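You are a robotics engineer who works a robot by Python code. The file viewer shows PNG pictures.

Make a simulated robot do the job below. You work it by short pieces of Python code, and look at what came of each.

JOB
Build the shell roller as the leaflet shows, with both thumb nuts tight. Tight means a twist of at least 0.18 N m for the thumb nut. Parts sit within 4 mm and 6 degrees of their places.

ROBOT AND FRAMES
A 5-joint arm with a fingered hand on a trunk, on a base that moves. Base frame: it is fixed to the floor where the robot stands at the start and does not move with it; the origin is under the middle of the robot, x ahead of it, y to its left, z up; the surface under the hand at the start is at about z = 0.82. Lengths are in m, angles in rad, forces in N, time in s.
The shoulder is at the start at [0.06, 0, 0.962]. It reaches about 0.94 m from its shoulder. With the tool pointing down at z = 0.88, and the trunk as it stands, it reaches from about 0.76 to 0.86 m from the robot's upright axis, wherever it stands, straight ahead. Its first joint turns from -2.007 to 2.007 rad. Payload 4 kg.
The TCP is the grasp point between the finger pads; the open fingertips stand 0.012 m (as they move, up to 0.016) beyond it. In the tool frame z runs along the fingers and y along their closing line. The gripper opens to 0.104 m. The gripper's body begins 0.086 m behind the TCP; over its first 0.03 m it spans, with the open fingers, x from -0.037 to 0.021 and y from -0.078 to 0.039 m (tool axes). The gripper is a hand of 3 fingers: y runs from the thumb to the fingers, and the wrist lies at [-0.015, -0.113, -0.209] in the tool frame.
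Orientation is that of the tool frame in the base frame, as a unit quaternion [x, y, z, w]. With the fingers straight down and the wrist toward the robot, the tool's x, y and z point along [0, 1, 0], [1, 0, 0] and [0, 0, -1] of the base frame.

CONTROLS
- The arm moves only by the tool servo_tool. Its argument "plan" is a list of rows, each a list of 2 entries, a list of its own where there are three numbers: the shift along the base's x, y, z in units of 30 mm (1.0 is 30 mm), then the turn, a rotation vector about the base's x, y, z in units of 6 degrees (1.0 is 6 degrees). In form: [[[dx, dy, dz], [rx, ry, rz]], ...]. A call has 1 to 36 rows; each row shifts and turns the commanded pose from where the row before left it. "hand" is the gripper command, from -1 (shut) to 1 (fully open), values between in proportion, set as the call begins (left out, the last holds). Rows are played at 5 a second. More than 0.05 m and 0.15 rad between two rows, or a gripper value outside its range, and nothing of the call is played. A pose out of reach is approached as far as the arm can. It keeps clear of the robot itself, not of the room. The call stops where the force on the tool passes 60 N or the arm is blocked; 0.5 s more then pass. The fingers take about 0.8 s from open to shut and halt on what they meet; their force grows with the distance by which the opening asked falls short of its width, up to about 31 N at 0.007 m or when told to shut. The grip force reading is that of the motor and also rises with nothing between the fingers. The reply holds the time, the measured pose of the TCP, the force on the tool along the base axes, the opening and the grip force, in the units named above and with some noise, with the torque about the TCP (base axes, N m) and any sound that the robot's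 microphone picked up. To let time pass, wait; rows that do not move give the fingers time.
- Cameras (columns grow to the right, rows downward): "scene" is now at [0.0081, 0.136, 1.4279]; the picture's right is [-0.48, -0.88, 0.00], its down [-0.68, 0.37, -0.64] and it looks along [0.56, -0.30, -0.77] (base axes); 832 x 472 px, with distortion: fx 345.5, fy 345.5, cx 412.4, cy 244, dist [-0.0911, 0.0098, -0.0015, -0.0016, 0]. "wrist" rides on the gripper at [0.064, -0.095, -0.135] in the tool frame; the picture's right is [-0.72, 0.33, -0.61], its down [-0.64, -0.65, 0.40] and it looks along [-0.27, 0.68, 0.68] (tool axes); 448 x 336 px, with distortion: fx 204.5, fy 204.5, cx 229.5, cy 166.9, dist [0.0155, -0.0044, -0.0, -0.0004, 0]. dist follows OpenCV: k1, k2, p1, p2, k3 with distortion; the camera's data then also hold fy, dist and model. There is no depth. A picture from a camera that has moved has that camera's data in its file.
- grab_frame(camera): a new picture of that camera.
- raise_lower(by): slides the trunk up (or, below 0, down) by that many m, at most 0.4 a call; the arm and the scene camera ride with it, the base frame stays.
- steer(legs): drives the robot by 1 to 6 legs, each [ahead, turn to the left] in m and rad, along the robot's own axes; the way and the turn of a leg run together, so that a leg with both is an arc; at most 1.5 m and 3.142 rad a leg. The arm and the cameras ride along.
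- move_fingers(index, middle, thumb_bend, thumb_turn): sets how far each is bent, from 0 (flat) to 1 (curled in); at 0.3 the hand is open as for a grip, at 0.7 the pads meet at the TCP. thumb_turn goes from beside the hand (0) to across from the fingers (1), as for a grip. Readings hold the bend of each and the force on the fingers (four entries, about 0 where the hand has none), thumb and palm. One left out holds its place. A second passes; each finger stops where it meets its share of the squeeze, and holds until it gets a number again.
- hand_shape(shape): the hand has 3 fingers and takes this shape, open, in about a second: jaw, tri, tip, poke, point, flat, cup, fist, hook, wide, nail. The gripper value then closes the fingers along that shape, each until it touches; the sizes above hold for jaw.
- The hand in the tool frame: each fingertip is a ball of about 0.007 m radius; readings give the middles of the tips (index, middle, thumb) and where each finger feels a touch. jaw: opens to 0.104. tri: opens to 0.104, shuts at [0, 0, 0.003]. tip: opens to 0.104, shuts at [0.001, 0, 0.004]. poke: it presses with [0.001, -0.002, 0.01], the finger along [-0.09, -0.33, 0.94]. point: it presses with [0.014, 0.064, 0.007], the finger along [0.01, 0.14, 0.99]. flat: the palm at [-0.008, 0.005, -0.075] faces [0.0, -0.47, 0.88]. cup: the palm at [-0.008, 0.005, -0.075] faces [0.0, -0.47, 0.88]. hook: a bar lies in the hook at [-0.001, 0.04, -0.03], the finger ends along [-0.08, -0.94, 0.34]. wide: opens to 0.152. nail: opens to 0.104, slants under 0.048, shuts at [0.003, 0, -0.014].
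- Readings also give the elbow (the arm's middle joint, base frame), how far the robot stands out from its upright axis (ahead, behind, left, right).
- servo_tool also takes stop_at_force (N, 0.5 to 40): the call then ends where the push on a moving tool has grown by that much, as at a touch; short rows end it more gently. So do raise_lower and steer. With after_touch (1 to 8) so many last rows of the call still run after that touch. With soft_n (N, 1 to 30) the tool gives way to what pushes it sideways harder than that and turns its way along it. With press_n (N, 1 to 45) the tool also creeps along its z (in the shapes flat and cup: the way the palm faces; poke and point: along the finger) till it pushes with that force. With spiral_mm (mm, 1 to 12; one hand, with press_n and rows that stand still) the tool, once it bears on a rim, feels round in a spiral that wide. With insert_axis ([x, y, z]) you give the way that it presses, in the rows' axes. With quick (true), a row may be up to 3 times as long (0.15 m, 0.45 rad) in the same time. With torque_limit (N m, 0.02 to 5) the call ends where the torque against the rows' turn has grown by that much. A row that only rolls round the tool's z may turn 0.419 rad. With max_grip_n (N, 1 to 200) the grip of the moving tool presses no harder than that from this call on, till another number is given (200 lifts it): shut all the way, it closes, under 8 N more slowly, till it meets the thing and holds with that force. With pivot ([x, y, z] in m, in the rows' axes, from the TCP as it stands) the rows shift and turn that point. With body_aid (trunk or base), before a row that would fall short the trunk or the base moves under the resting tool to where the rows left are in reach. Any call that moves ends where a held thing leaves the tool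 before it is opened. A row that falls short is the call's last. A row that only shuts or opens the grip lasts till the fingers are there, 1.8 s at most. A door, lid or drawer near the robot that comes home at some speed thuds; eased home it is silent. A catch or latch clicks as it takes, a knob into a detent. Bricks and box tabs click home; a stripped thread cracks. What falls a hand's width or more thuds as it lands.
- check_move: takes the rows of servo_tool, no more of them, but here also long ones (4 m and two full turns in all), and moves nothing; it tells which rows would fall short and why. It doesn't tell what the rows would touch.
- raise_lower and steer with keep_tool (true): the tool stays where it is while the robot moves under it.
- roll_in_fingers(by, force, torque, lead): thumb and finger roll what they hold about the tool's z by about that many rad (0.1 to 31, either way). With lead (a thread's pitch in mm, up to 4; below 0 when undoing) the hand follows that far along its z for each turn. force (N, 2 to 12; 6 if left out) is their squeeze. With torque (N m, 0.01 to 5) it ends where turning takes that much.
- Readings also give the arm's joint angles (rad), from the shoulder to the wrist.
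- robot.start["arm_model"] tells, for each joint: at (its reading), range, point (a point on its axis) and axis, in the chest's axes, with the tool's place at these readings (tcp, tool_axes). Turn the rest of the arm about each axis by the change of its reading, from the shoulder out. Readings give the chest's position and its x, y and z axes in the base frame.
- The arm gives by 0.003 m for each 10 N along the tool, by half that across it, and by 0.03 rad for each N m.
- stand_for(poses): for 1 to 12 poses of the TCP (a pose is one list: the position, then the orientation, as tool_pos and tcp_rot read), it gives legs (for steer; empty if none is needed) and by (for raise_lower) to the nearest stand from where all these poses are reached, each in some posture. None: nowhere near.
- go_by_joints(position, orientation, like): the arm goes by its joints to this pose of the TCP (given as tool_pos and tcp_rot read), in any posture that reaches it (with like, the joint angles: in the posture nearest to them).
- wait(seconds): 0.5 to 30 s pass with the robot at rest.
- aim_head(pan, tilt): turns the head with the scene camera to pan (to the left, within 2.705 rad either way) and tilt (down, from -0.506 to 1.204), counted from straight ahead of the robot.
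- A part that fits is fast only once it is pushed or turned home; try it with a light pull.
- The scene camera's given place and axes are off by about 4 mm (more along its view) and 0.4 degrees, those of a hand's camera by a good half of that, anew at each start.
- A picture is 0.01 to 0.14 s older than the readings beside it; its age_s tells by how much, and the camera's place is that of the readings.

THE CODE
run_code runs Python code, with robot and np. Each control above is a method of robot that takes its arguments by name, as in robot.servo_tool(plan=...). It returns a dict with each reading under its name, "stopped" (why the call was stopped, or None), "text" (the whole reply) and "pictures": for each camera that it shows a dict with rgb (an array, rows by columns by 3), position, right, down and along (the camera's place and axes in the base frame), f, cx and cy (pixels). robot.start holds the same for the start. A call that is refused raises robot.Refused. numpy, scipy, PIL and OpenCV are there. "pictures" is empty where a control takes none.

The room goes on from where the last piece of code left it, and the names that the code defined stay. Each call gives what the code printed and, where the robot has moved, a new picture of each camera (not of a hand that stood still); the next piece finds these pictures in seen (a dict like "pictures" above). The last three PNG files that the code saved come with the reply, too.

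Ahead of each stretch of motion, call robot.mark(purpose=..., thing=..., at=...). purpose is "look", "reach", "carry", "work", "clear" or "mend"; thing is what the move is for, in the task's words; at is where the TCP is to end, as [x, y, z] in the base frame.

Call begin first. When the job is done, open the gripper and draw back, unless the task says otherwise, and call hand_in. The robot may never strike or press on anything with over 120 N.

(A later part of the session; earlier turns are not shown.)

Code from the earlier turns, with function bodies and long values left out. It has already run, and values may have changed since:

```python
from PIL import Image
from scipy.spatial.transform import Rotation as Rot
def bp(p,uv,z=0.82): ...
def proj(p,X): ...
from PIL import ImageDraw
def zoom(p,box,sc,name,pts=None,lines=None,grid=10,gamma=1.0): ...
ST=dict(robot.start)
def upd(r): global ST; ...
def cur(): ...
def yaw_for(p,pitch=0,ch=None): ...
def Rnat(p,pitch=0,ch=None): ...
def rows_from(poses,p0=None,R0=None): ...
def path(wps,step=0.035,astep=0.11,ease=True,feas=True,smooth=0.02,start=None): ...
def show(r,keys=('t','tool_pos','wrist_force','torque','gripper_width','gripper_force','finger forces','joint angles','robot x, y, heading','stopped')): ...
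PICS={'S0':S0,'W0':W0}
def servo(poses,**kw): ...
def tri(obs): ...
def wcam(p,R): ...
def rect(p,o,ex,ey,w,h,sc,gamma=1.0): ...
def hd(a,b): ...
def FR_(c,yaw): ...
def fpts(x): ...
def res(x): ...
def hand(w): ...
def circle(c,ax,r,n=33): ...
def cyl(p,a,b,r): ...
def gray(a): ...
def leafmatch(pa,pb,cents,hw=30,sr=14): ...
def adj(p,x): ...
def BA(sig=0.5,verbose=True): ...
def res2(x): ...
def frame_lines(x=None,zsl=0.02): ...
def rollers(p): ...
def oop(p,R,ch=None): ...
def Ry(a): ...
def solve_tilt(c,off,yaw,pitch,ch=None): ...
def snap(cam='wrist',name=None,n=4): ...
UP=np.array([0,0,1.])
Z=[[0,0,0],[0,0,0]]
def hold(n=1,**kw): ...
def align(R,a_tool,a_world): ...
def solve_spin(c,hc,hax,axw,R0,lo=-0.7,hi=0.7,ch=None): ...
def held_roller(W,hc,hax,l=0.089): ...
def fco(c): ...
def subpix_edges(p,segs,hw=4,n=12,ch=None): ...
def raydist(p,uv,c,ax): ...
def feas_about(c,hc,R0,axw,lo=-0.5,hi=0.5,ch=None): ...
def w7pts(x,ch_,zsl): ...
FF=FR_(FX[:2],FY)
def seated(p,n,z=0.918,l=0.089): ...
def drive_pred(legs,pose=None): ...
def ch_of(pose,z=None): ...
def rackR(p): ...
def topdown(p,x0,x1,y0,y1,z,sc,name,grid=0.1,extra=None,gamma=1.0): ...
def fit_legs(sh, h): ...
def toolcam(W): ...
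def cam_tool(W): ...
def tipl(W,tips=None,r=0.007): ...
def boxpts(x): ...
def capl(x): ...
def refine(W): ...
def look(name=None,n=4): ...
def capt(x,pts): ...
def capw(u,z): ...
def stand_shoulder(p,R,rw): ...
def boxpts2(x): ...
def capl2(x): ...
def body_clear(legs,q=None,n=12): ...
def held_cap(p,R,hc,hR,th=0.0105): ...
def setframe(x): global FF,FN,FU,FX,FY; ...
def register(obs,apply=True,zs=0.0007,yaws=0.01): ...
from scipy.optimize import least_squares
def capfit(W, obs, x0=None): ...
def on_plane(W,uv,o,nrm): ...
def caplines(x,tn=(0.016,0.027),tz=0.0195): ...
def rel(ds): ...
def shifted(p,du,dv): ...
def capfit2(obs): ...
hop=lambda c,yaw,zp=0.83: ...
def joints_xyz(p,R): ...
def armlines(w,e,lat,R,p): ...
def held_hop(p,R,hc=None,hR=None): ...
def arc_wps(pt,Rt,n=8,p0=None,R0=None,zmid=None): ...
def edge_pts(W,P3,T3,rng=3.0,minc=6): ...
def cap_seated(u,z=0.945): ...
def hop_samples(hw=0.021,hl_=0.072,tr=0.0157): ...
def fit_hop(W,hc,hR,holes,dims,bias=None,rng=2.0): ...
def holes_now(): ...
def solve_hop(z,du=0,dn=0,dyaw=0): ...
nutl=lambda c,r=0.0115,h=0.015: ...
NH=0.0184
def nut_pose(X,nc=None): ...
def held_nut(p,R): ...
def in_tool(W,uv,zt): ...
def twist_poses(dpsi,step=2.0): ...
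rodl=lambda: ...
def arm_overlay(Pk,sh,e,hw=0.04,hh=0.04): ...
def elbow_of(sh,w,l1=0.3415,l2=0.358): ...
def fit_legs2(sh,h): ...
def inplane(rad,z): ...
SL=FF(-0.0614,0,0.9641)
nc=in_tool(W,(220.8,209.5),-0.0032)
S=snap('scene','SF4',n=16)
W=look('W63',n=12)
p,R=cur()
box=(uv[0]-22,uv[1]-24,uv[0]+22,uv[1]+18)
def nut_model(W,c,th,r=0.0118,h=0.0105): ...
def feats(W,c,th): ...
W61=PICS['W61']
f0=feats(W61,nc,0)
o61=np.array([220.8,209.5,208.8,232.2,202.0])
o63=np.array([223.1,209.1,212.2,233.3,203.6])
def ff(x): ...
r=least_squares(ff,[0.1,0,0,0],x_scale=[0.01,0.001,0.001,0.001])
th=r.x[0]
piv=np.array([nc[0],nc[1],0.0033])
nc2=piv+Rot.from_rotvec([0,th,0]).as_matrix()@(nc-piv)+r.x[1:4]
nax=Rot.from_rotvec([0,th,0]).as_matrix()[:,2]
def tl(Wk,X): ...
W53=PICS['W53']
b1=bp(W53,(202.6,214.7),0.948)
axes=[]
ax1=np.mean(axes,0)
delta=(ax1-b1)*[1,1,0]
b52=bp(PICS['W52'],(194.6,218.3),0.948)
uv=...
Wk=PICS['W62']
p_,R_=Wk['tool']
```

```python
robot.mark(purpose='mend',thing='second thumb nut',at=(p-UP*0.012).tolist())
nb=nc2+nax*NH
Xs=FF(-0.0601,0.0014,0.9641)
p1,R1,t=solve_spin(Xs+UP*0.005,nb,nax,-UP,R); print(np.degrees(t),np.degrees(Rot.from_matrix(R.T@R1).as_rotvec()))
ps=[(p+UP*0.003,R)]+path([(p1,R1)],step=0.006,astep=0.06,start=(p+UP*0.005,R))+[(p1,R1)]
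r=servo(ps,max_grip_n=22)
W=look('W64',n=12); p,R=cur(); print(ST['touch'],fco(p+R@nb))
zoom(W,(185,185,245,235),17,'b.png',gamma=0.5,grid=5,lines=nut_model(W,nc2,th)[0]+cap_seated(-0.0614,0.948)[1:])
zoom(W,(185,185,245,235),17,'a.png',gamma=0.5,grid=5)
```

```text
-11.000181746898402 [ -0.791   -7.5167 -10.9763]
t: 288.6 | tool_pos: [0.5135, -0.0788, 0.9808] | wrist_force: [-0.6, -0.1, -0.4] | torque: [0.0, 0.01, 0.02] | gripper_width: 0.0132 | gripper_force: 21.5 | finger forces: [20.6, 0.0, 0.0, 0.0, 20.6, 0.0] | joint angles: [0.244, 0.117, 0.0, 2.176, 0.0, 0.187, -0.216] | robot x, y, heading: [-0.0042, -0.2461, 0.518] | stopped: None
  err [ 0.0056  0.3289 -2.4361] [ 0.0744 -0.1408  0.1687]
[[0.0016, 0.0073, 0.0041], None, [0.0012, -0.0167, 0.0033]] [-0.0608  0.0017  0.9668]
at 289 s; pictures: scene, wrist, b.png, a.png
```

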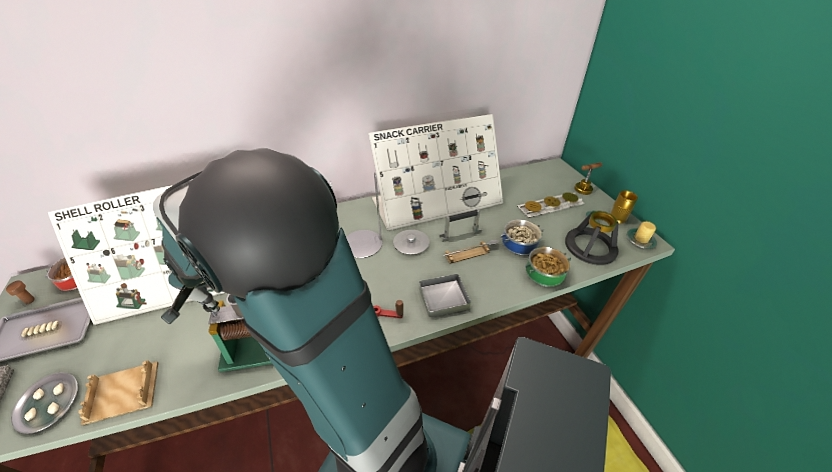

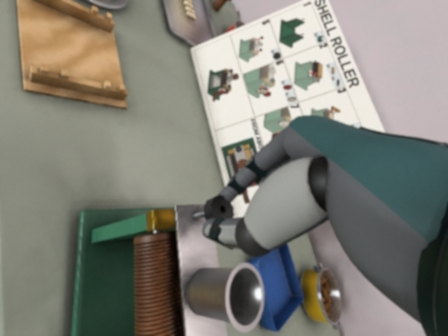

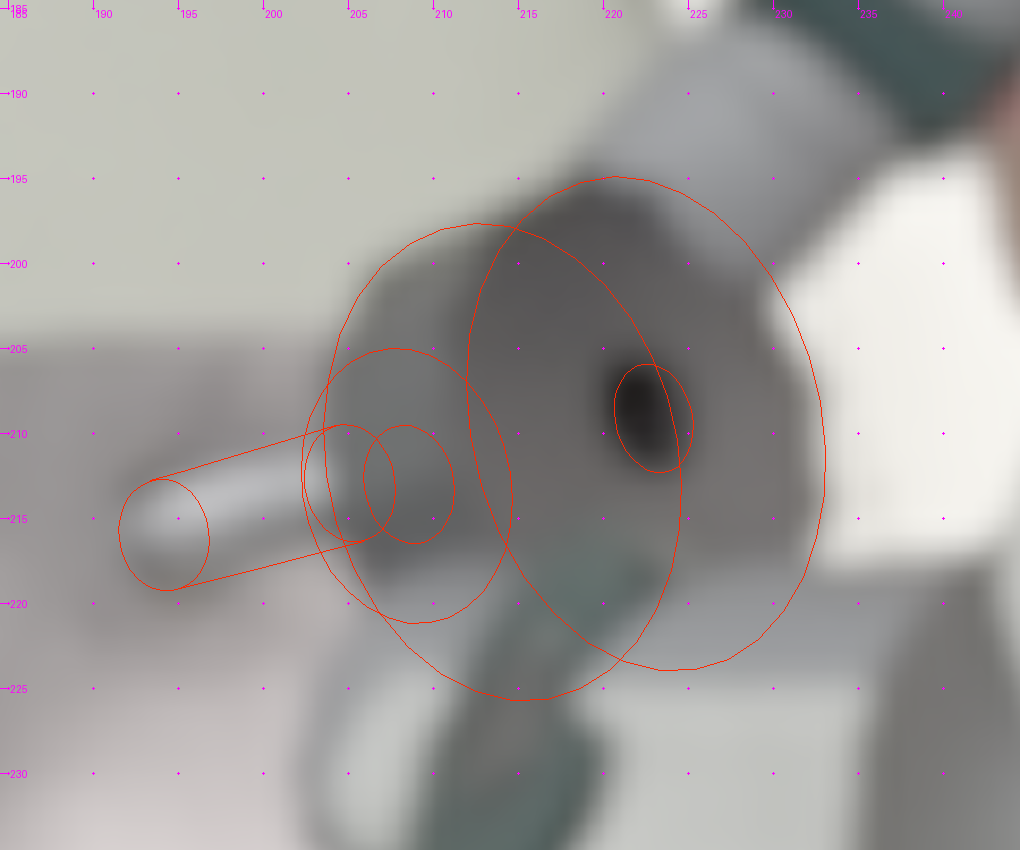

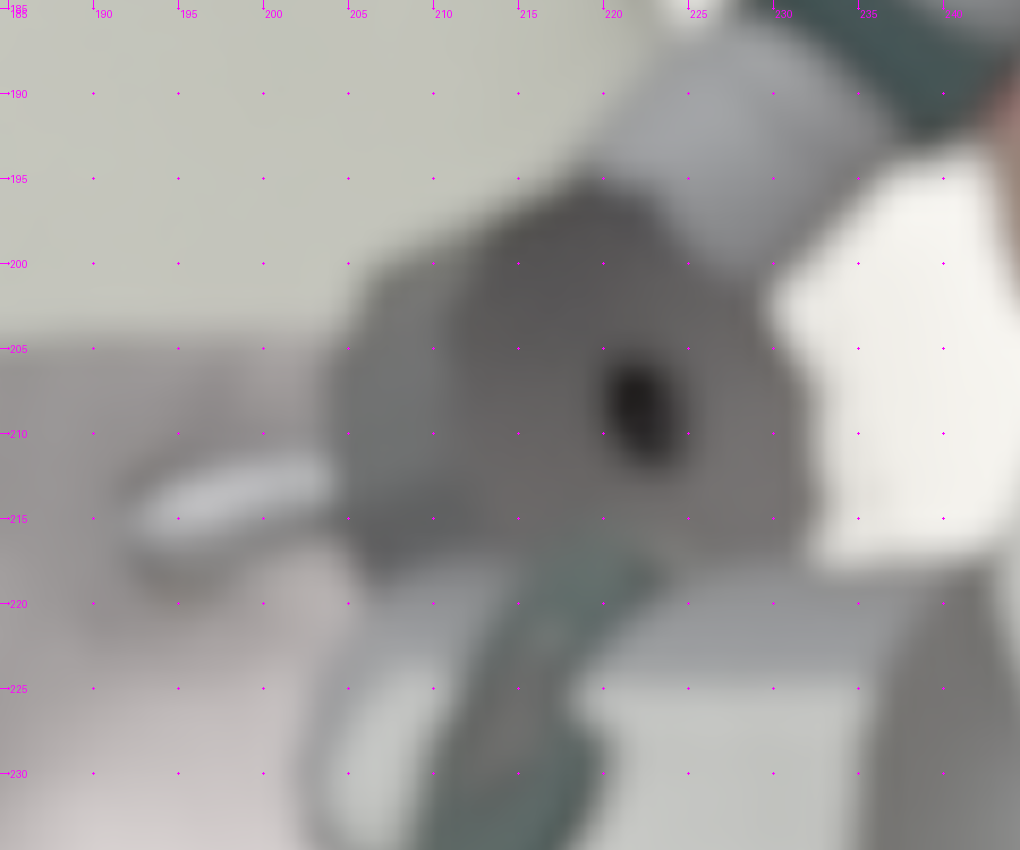

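```python
Xs=bp(W,(192.4,215.5),0.948)+delta; print(fco(Xs))
top=p+R@in_tool(W,(222.3,208.7),-0.004); print(fco(top))
dxy=(Xs-top)*[1,1,0]; print(fco(top+dxy)-fco(top))
r=upd(robot.servo_tool(plan=rel([dxy,np.zeros(3)]+[-UP*0.002]*10),stop_at_force=3)); show(r)
W=look('W65',n=12); p,R=cur(); print(ST['touch'],fco(p+R@nb))
zoom(W,(185,185,245,235),17,'a.png',gamma=0.5,grid=5)
```

```text
[-0.0615  0.0014  0.948 ]
[-0.0612  0.0014  0.9846]
[-0.0003 -0.      0.    ]
t: 290.3 | tool_pos: [0.5145, -0.0783, 0.9773] | wrist_force: [-0.4, 0.4, 0.0] | torque: [0.0, 0.01, 0.0] | gripper_width: 0.0131 | gripper_force: 22.0 | finger forces: [21.0, 0.0, 0.0, 0.1, 21.2, 0.0] | joint angles: [0.243, 0.124, 0.0, 2.176, 0.0, 0.182, -0.216] | robot x, y, heading: [-0.0042, -0.2461, 0.518] | stopped: stopped in row 6: the force on the tool changed by as much as was asked; the commanded pose now lies on the row's line, as far along as the tool got
[[0.001, 0.0081, 0.0037], None, [-0.0002, -0.017, 0.0029]] [-0.0607  0.0022  0.9642]
at 290 s; pictures: scene, wrist, a.png
```

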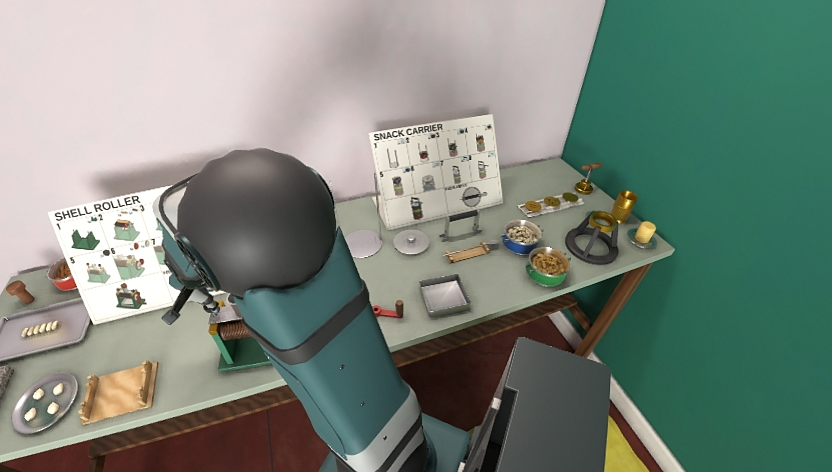

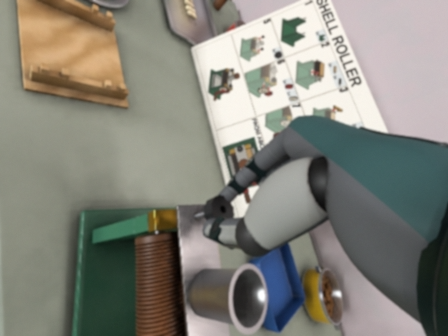

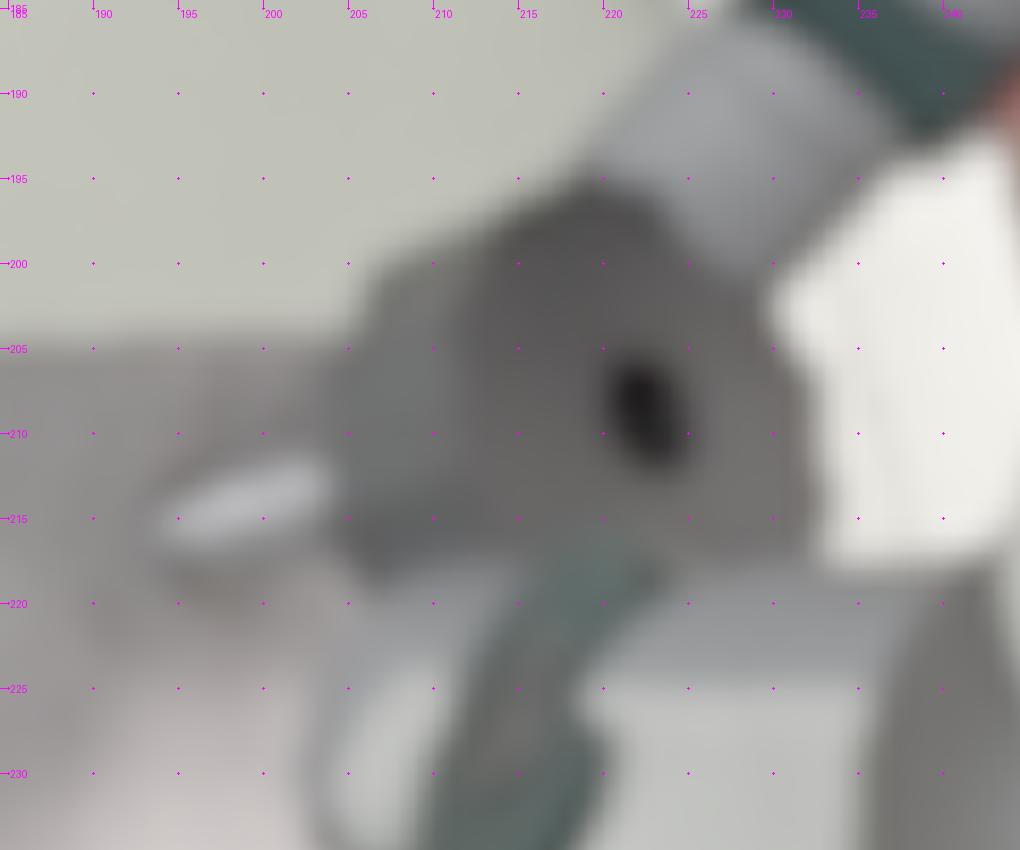

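```python
robot.mark(purpose='work',thing='second thumb nut',at=(p-UP*0.015).tolist())
r=upd(robot.servo_tool(plan=[Z]*5,press_n=4,spiral_mm=4,insert_axis=[0,0,-1])); show(r); print(r.get('the tool went since the first touch'),r.get('mean force'))
W=look('W66',n=10); p,R=cur(); print(ST['touch'],fco(p+R@nb))
zoom(W,(185,185,245,235),17,'a.png',gamma=0.5,grid=5)
```

```text
t: 299.4 | tool_pos: [0.5118, -0.076, 0.9658] | wrist_force: [-0.4, -1.1, -0.3] | torque: [0.01, -0.05, 0.03] | gripper_width: 0.013 | gripper_force: 21.8 | finger forces: [21.1, 0.0, 0.0, 0.0, 22.0, 0.0] | joint angles: [0.239, 0.145, 0.0, 2.19, 0.0, 0.148, -0.215] | robot x, y, heading: [-0.0042, -0.2461, 0.518] | stopped: stopped in row 5: it sank and bears again, or is held from two sides; the commanded pose is now the measured one
[-0.0014, 0.0016, -0.0107] [-0.21, -0.54, 1.78]
[[0.0016, 0.0069, 0.0044], None, [0.0016, -0.0184, 0.0034]] [-0.0619 -0.0006  0.9525]
at 299 s; pictures: scene, wrist, a.png
```

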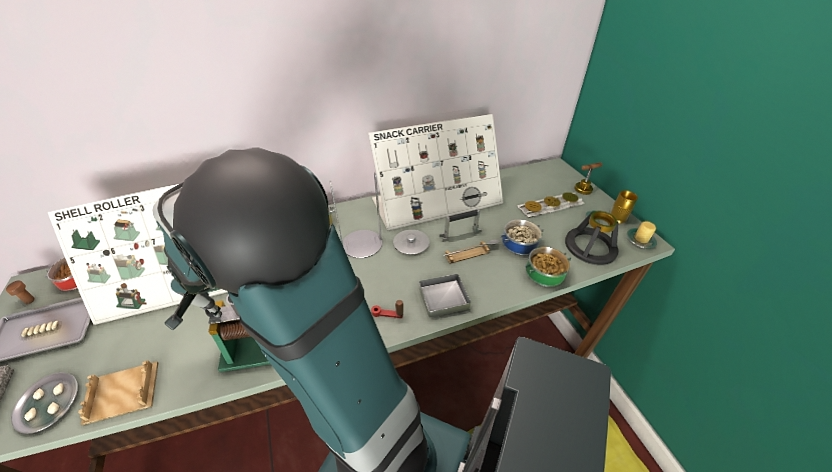

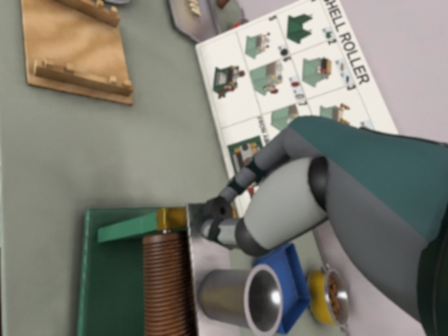

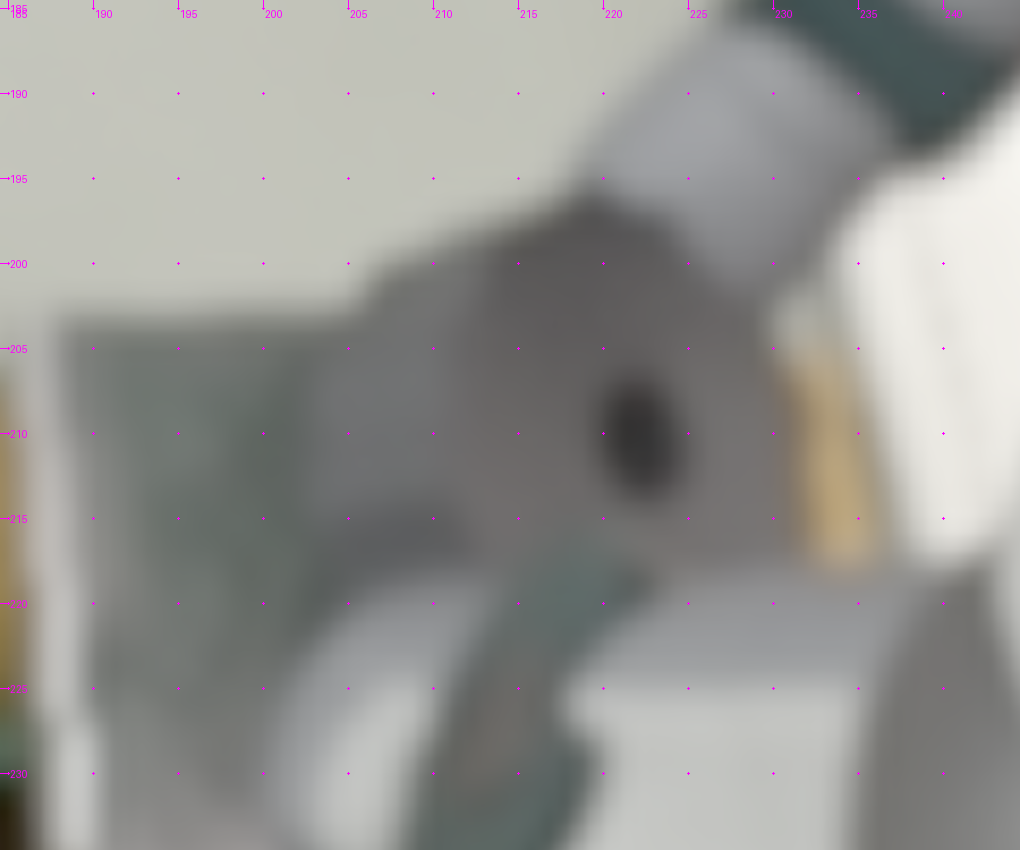

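```python
cN=p+R@np.array([0.0013,-0.0056,0.0037]); pn=np.r_[cN[:2],0.9668]; Rn=Rnat(pn); pn=pn-Rn@np.array([0.0002,-0.0005,0])
robot.mark(purpose='work',thing='second thumb nut',at=(pn-UP*0.0035).tolist())
r=servo([(p,R)]*2+path([(pn,Rn)],step=0.004,astep=0.08)+[(pn,Rn)],hand=hand(0.038))
W=look('W67',n=6); p,R=cur(); print(R.T@(cN-p),ST['fingertips'])
zoom(W,(185,175,255,245),14,'a.png',gamma=0.5,grid=5)
```

```text
t: 301.9 | tool_pos: [0.5085, -0.0792, 0.9664] | wrist_force: [0.7, 0.1, -0.8] | torque: [0.02, 0.04, -0.02] | gripper_width: 0.0404 | gripper_force: 0.0 | finger forces: [0.0, 0.1, 0.1, 0.1, 0.1, 0.0] | joint angles: [0.258, 0.136, 0.0, 2.203, 0.0, 0.155, 0.002] | robot x, y, heading: [-0.0042, -0.2461, 0.518] | stopped: None
  err [ 0.9761 -0.7209 -0.4   ] [ 0.      0.     -0.0696]
[ 0.0012 -0.001   0.0038] [[0.0011, 0.0274, 0.0039], [-0.009, -0.0034, -0.0478], [-0.0002, -0.0269, 0.0027]]
at 302 s; pictures: scene, wrist, a.png
```

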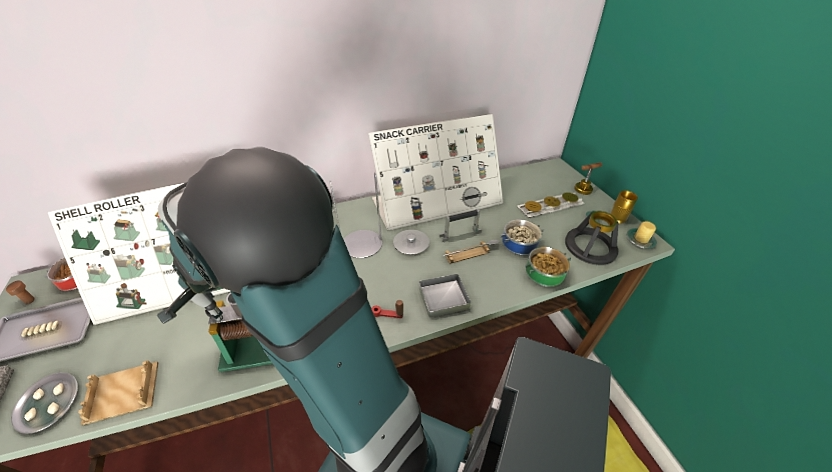

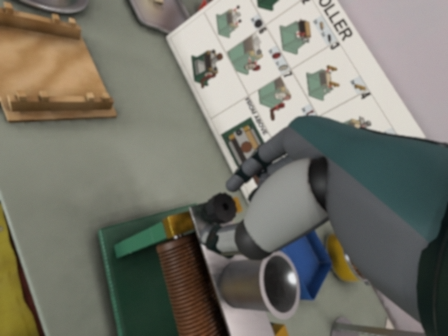

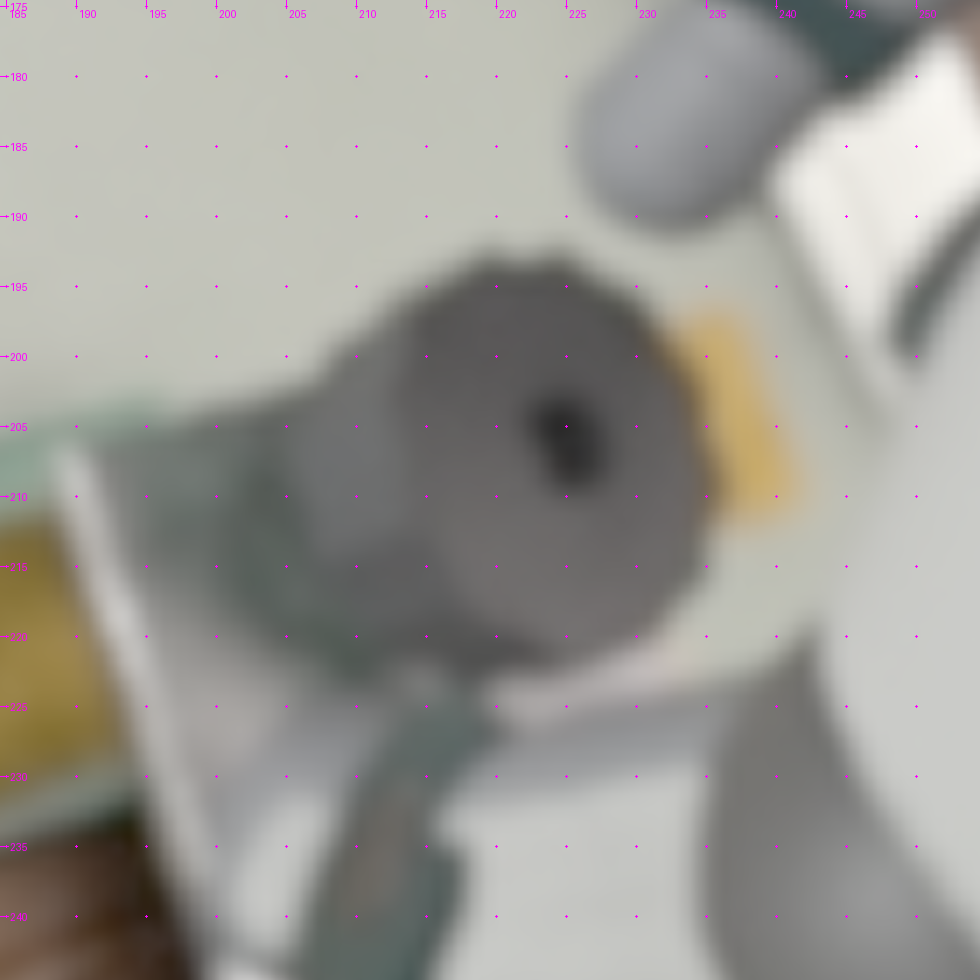

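```python
r=upd(robot.roll_in_fingers(by=31,force=9,torque=0.25,lead=1.0)); show(r); print(r.get('fingers rolled'),r.get('strokes'),r.get('mean force'),r.get('sound'))
W=look('W68',n=10); p,R=cur(); print(ST['touch'])
zoom(W,(185,175,255,245),14,'a.png',gamma=0.5,grid=5)
```

```text
t: 368.0 | tool_pos: [0.5075, -0.0789, 0.9631] | wrist_force: [-1.6, -0.7, -0.2] | torque: [-0.04, 0.01, 0.01] | gripper_width: 0.02 | gripper_force: 9.0 | finger forces: [8.7, 0.0, 0.1, 0.1, 9.5, 0.0] | joint angles: [0.258, 0.141, 0.0, 2.208, 0.0, 0.148, 0.0] | robot x, y, heading: [-0.0042, -0.2461, 0.518] | stopped: the wrist has no room to roll
19.478 29 [-0.7, -0.47, 0.1] None
[[0.0003, 0.0125, 0.0041], None, [0.0, -0.0136, 0.0032]]
at 368 s; pictures: scene, wrist, a.png
```

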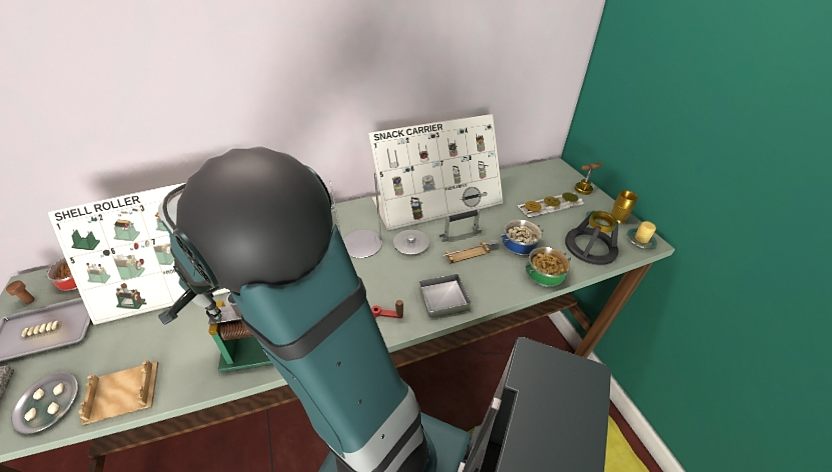

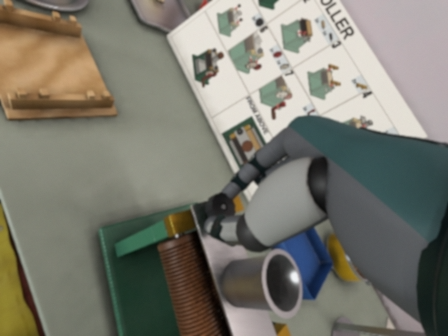

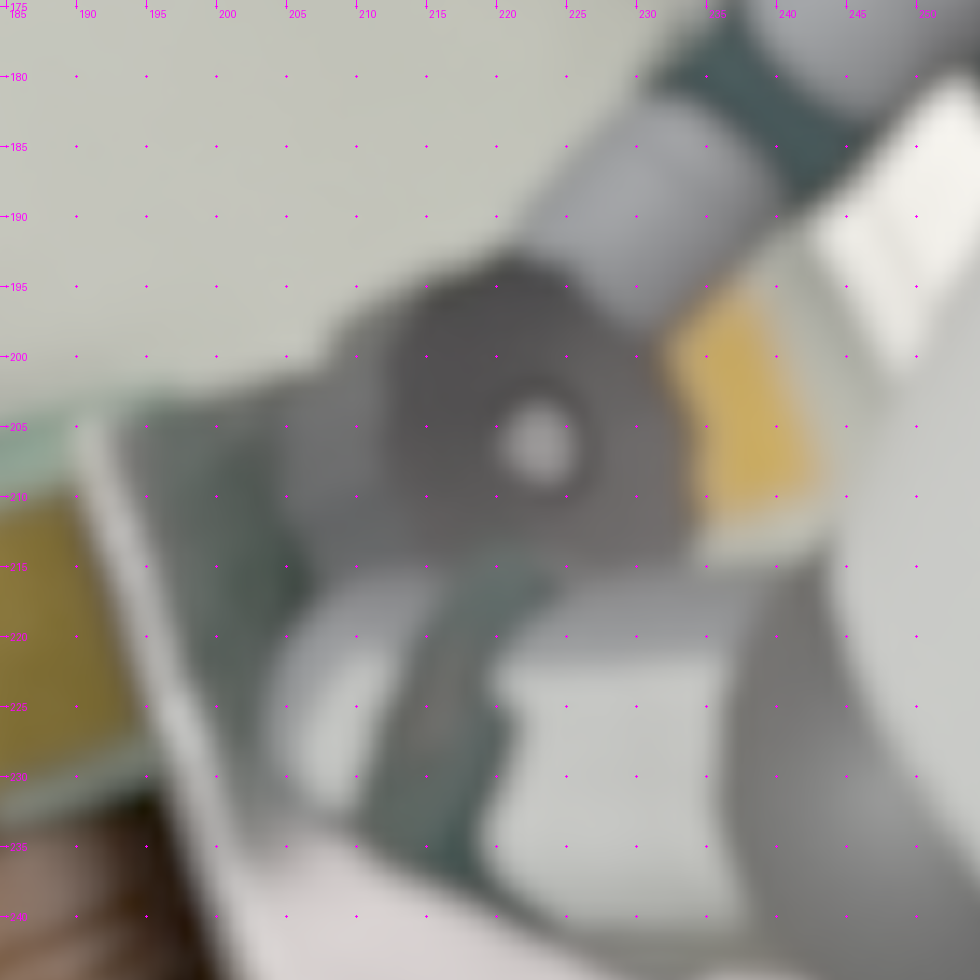

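```python
r=hold(4,hand=-1,max_grip_n=200); print(ST['touch'],ST['mean force'])
ps=twist_poses(28)
r=servo(ps,torque_limit=0.22)
print(ST['touch'],r['text'].count('crack'))
Ts=[]
for i in range(3):
    r=upd(robot.wait(seconds=0.5)); Ts.append(r['torque']+r['wrist_force'])
print(np.array(Ts)); print(np.mean(Ts,0))
W=look('W69',n=6)
zoom(W,(175,175,255,245),13,'b.png',gamma=0.6,grid=5)
```

```text
t: 368.9 | tool_pos: [0.5073, -0.0791, 0.9631] | wrist_force: [-1.8, -0.2, 0.8] | torque: [0.01, -0.02, -0.01] | gripper_width: 0.0161 | gripper_force: 31.2 | finger forces: [27.5, 0.0, 0.0, 0.0, 29.4, 0.1] | joint angles: [0.258, 0.14, 0.0, 2.208, 0.0, 0.148, 0.0] | robot x, y, heading: [-0.0043, -0.2461, 0.518] | stopped: None
[[-0.0004, 0.0121, 0.0041], None, [0.0, -0.0126, 0.0029]] [-1.46, -0.51, -0.23]
t: 373.3 | tool_pos: [0.5069, -0.0801, 0.9626] | wrist_force: [0.7, -5.5, -0.1] | torque: [-0.06, 0.0, 0.25] | gripper_width: 0.0151 | gripper_force: 31.2 | finger forces: [31.3, 0.0, 0.0, 0.0, 31.4, 0.0] | joint angles: [0.286, 0.113, 0.0, 2.293, 0.0, 0.028, 0.487] | robot x, y, heading: [-0.0042, -0.2461, 0.518] | stopped: stopped in row 13: the torque grew by the amount asked; the commanded pose is now the measured one
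  err [-0.1183  0.3625 -0.26  ] [-3.5746  0.6269  4.2534]
[[-0.0003, 0.0121, 0.0036], None, [-0.0024, -0.0122, 0.0032]] 0
[[-0.08 -0.04  0.28 -0.5  -6.7  -0.2 ]
 [-0.03 -0.04  0.28  0.2  -6.7  -0.1 ]
 [-0.06 -0.01  0.27 -1.1  -6.9   0.1 ]]
[-0.0567 -0.03    0.2767 -0.4667 -6.7667 -0.0667]
at 375 s; pictures: scene, wrist, b.png
```

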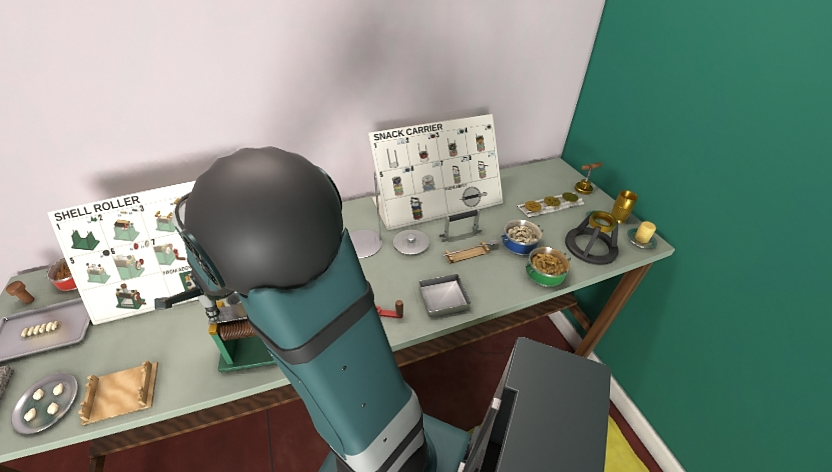

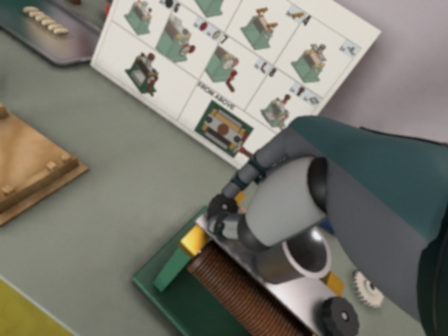

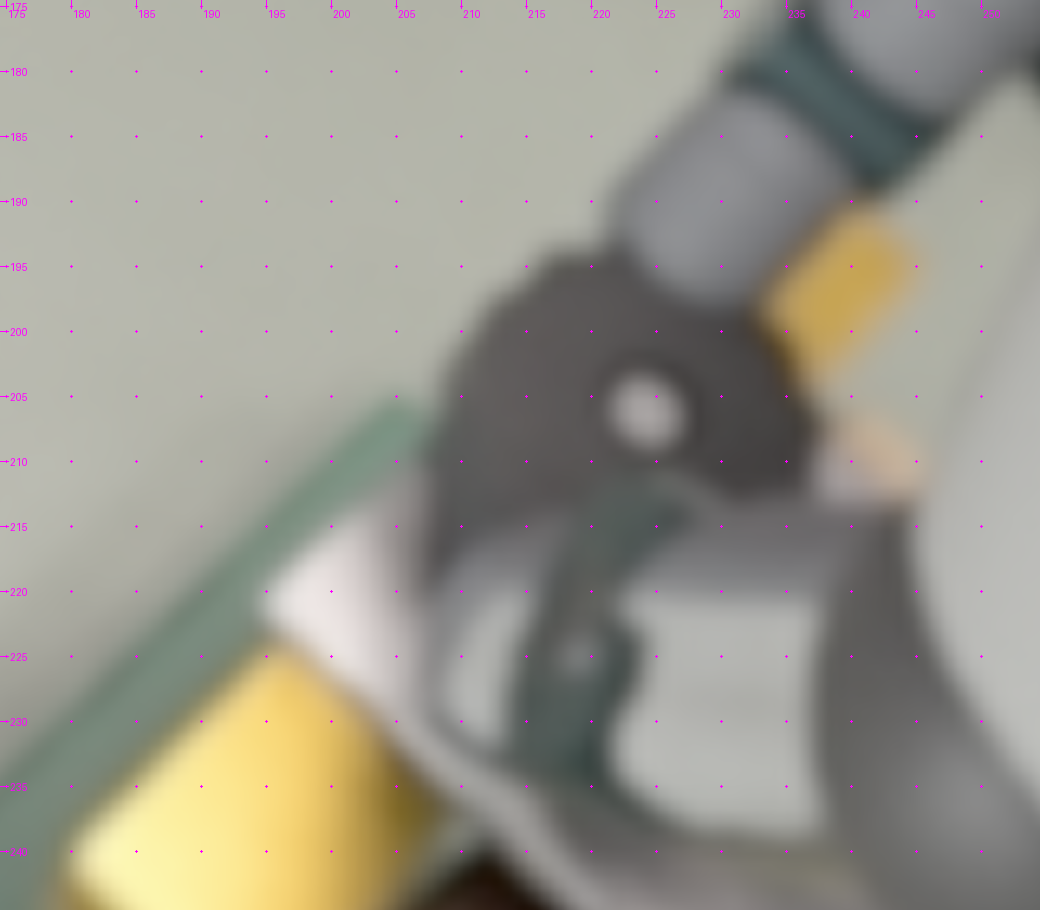

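```python
GW=np.array([0.547,-0.389,0.84]); GR=np.array([0.454,-0.3635,0.84]); CK=np.array([0.396,-0.4035,0.841])
def montage(items,name,sc=8,half=24,cols=3,gamma=0.8,lines=None):
    ims=[]
    for k,X in items:
        Pk=PICS[k]; uv=np.round(proj(Pk,X[None])[0]).astype(int)
        zoom(Pk,(uv[0]-half,uv[1]-half,uv[0]+half,uv[1]+half),sc,'/tmp/t.png',gamma=gamma,lines=lines(Pk) if lines else None); im=Image.open('/tmp/t.png').copy(); ImageDraw.Draw(im).text((5,im.size[1]-14),k,fill=(255,255,0)); ims.append(np.array(im))
    while len(ims)%cols: ims.append(np.zeros_like(ims[0]))
    Image.fromarray(np.vstack([np.hstack(ims[i:i+cols]) for i in range(0,len(ims),cols)])).save(name)
montage([(k,GW) for k in ['W58','W56','W54','W57','SD8','W35']],'a.png',sc=7,half=28)
montage([(k,GR) for k in ['W58','W56','W44','W57','SD8','W35']],'b.png',sc=8,half=24)
montage([(k,CK+np.array([-0.02,-0.025,0])) for k in ['W44','W35','W34','SD8','SE2','SC3']],'c.png',sc=4.5,half=44)
```

```text
at 375 s; pictures: b.png, t.png, c.png
```

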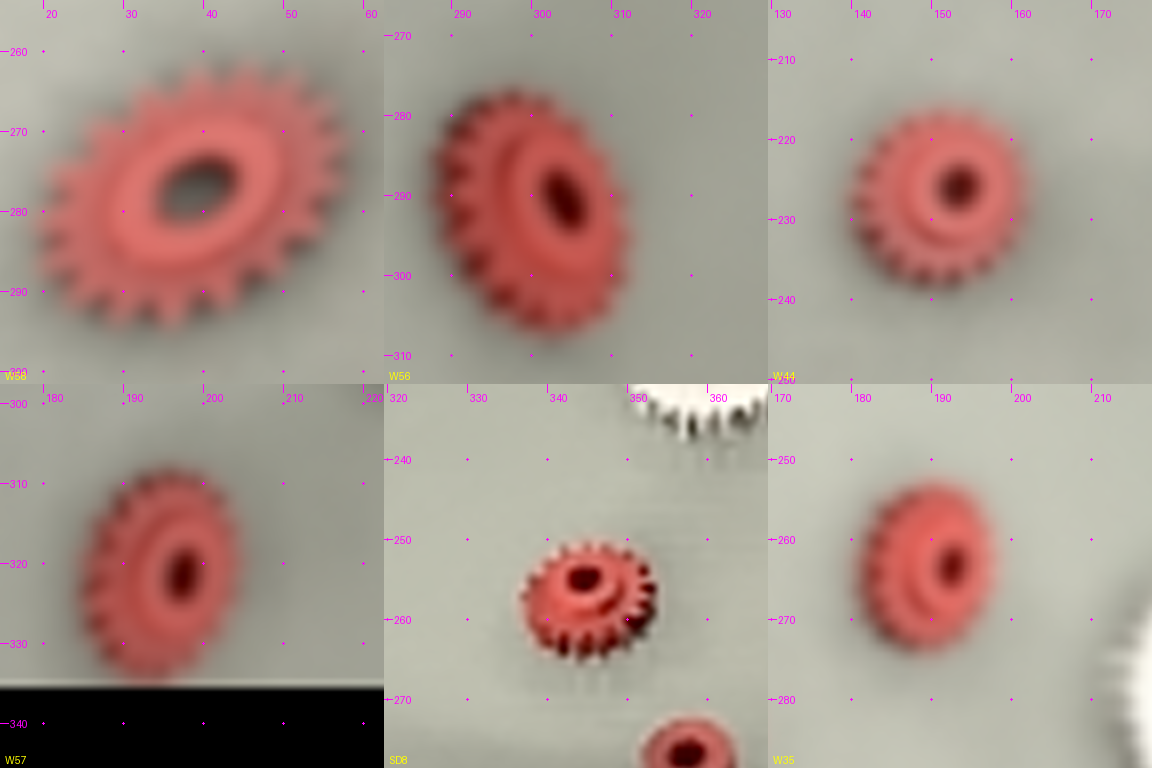

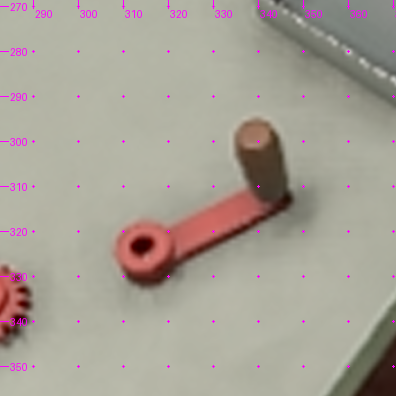

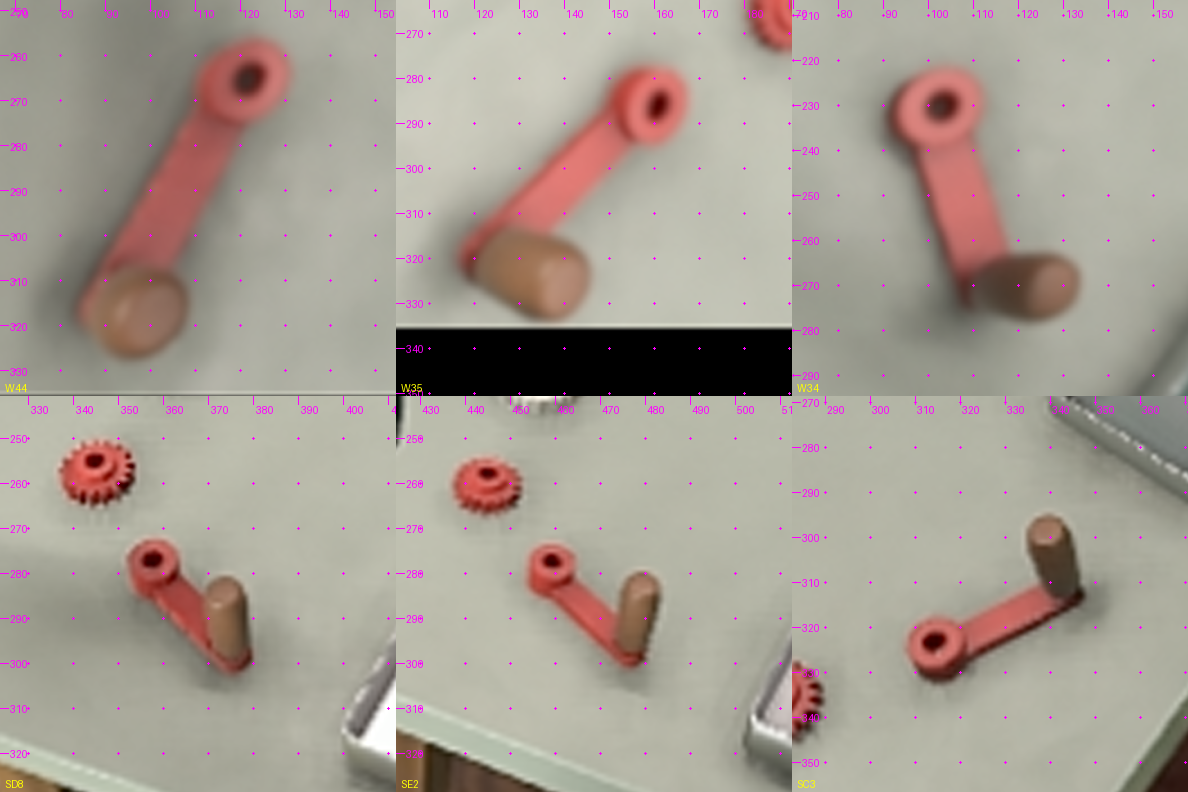

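```python
P=PICS
print(tri([(P['W58'],(39.2,277.3)),(P['W56'],(304,290.6)),(P['W44'],(153.4,226.1)),(P['W57'],(197.5,321.6)),(P['W35'],(192.5,263.3))]))
print(tri([(P['W44'],(153.4,226.1)),(P['W35'],(192.5,263.3)),(P['SD8'],(344.6,254.9))]))
print('crank',tri([(P['W44'],(122,265)),(P['W35'],(161,285.7)),(P['W34'],(103,230))]))
print('handle top',tri([(P['W44'],(101,317)),(P['W35'],(139.5,324)),(P['W34'],(128.5,270))]))
def gearl(c,r,t=0.010,hr=0.010,z0=0.821):
    return [circle(c,UP,0.005),circle(c,UP,hr),circle(np.r_[c[:2],z0+t],UP,hr),circle(np.r_[c[:2],z0+t],UP,r),circle(np.r_[c[:2],z0],UP,r)]
uvs={'W58':(39.2,277.3),'W56':(304,290.6),'W44':(153.4,226.1),'W57':(197.5,321.6),'SD8':(344.6,254.9),'W35':(192.5,263.3)}
def ln(Pk):
    k=[k for k in uvs if P[k] is Pk][0]; return gearl(bp(Pk,uvs[k],0.837),0.0195)
montage([(k,GR) for k in uvs],'b.png',sc=9,half=22,lines=ln)
montage([(k,GW) for k in ['W58','W56','W54','W57','SD8','W35']],'a.png',sc=7,half=28,gamma=1.5)
```

```text
(array([ 0.454 , -0.3624,  0.837 ]), [[-1.7, 0.7], [-0.3, -0.7], [-0.5, 0.5], [0.0, 0.0], [0.3, 0.8]])
(array([ 0.457 , -0.3616,  0.8332]), [[0.3, -0.0], [0.4, 0.5], [-0.4, 0.6]])
crank (array([ 0.3971, -0.4014,  0.8351]), [[0.1, 0.2], [0.3, 0.6], [-1.0, 0.2]])
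handle top (array([ 0.3555, -0.4451,  0.872 ]), [[-0.2, 0.5], [0.8, 1.8], [-2.2, 0.3]])
at 375 s; pictures: b.png, t.png, a.png
```

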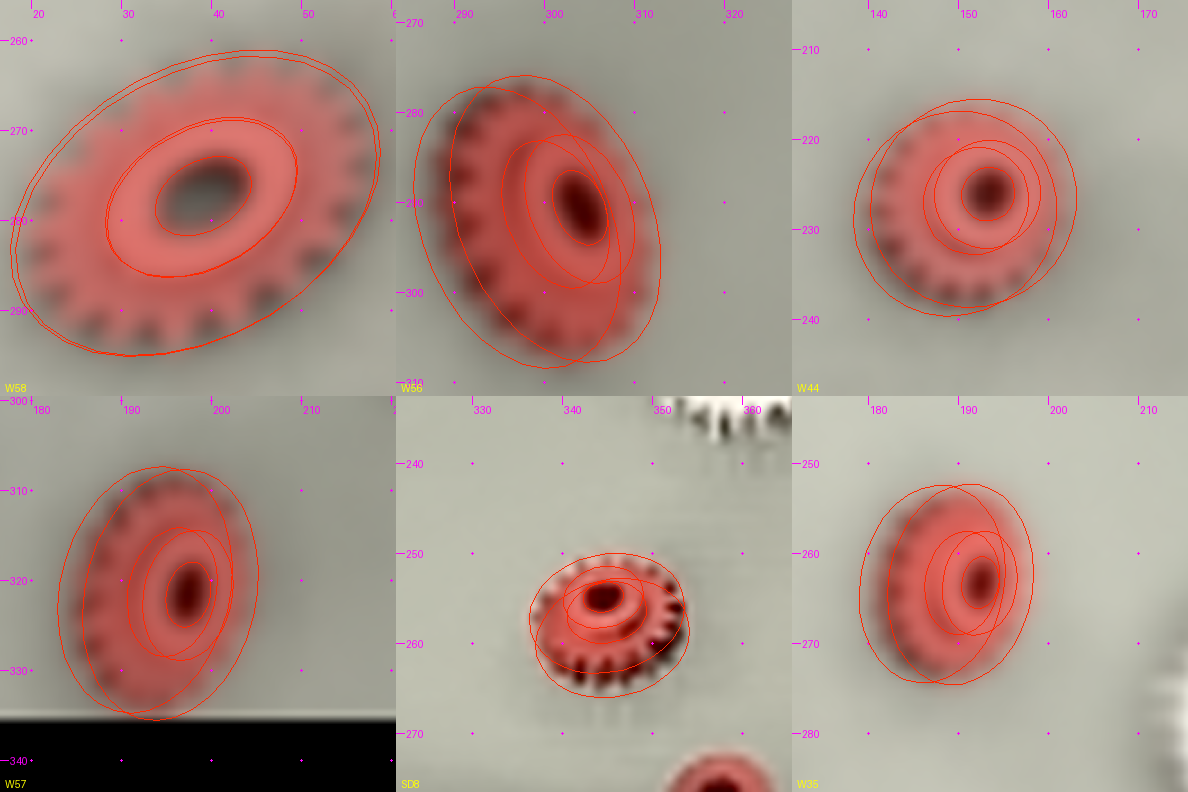

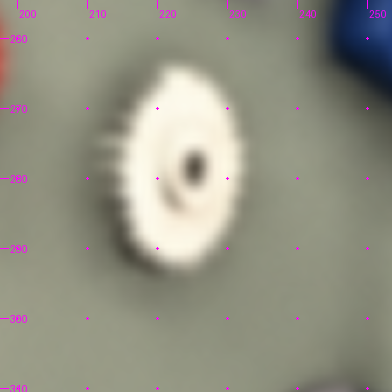

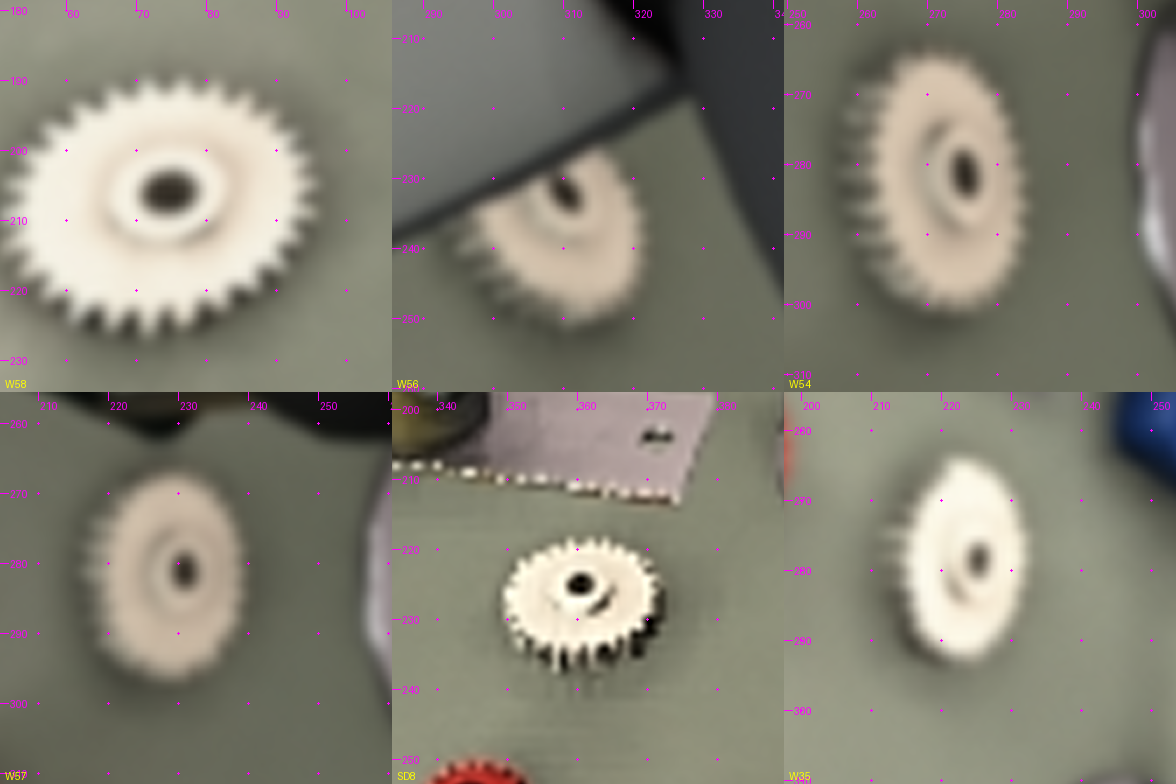

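```python
uvw={'W58':(74.7,205.9),'W56':(310.3,232.2),'W54':(275.2,281.4),'W57':(230.8,281.1),'SD8':(360.5,224.9),'W35':(225.2,278.4)}
print(tri([(P[k],uvw[k]) for k in ['W58','W56','W54','W57']]),tri([(P[k],uvw[k]) for k in uvw]))
def ln(Pk):
    k=[k for k in uvw if P[k] is Pk][0]; return gearl(bp(Pk,uvw[k],0.836),0.0285,t=0.009)
montage([(k,GW) for k in ['W54','SD8','W58','W35']],'a.png',sc=11,half=25,gamma=1.2,lines=ln,cols=2)
```

```text
(array([ 0.5499, -0.3838,  0.8356]), [[-0.2, 0.3], [-0.3, -0.5], [-0.3, 0.3], [0.4, 0.1]]) (array([ 0.5494, -0.3828,  0.837 ]), [[-1.0, 0.4], [-0.2, -0.7], [-0.2, 0.1], [0.4, -0.0], [-0.3, 0.7], [0.5, 1.1]])
at 375 s; pictures: t.png, a.png
```

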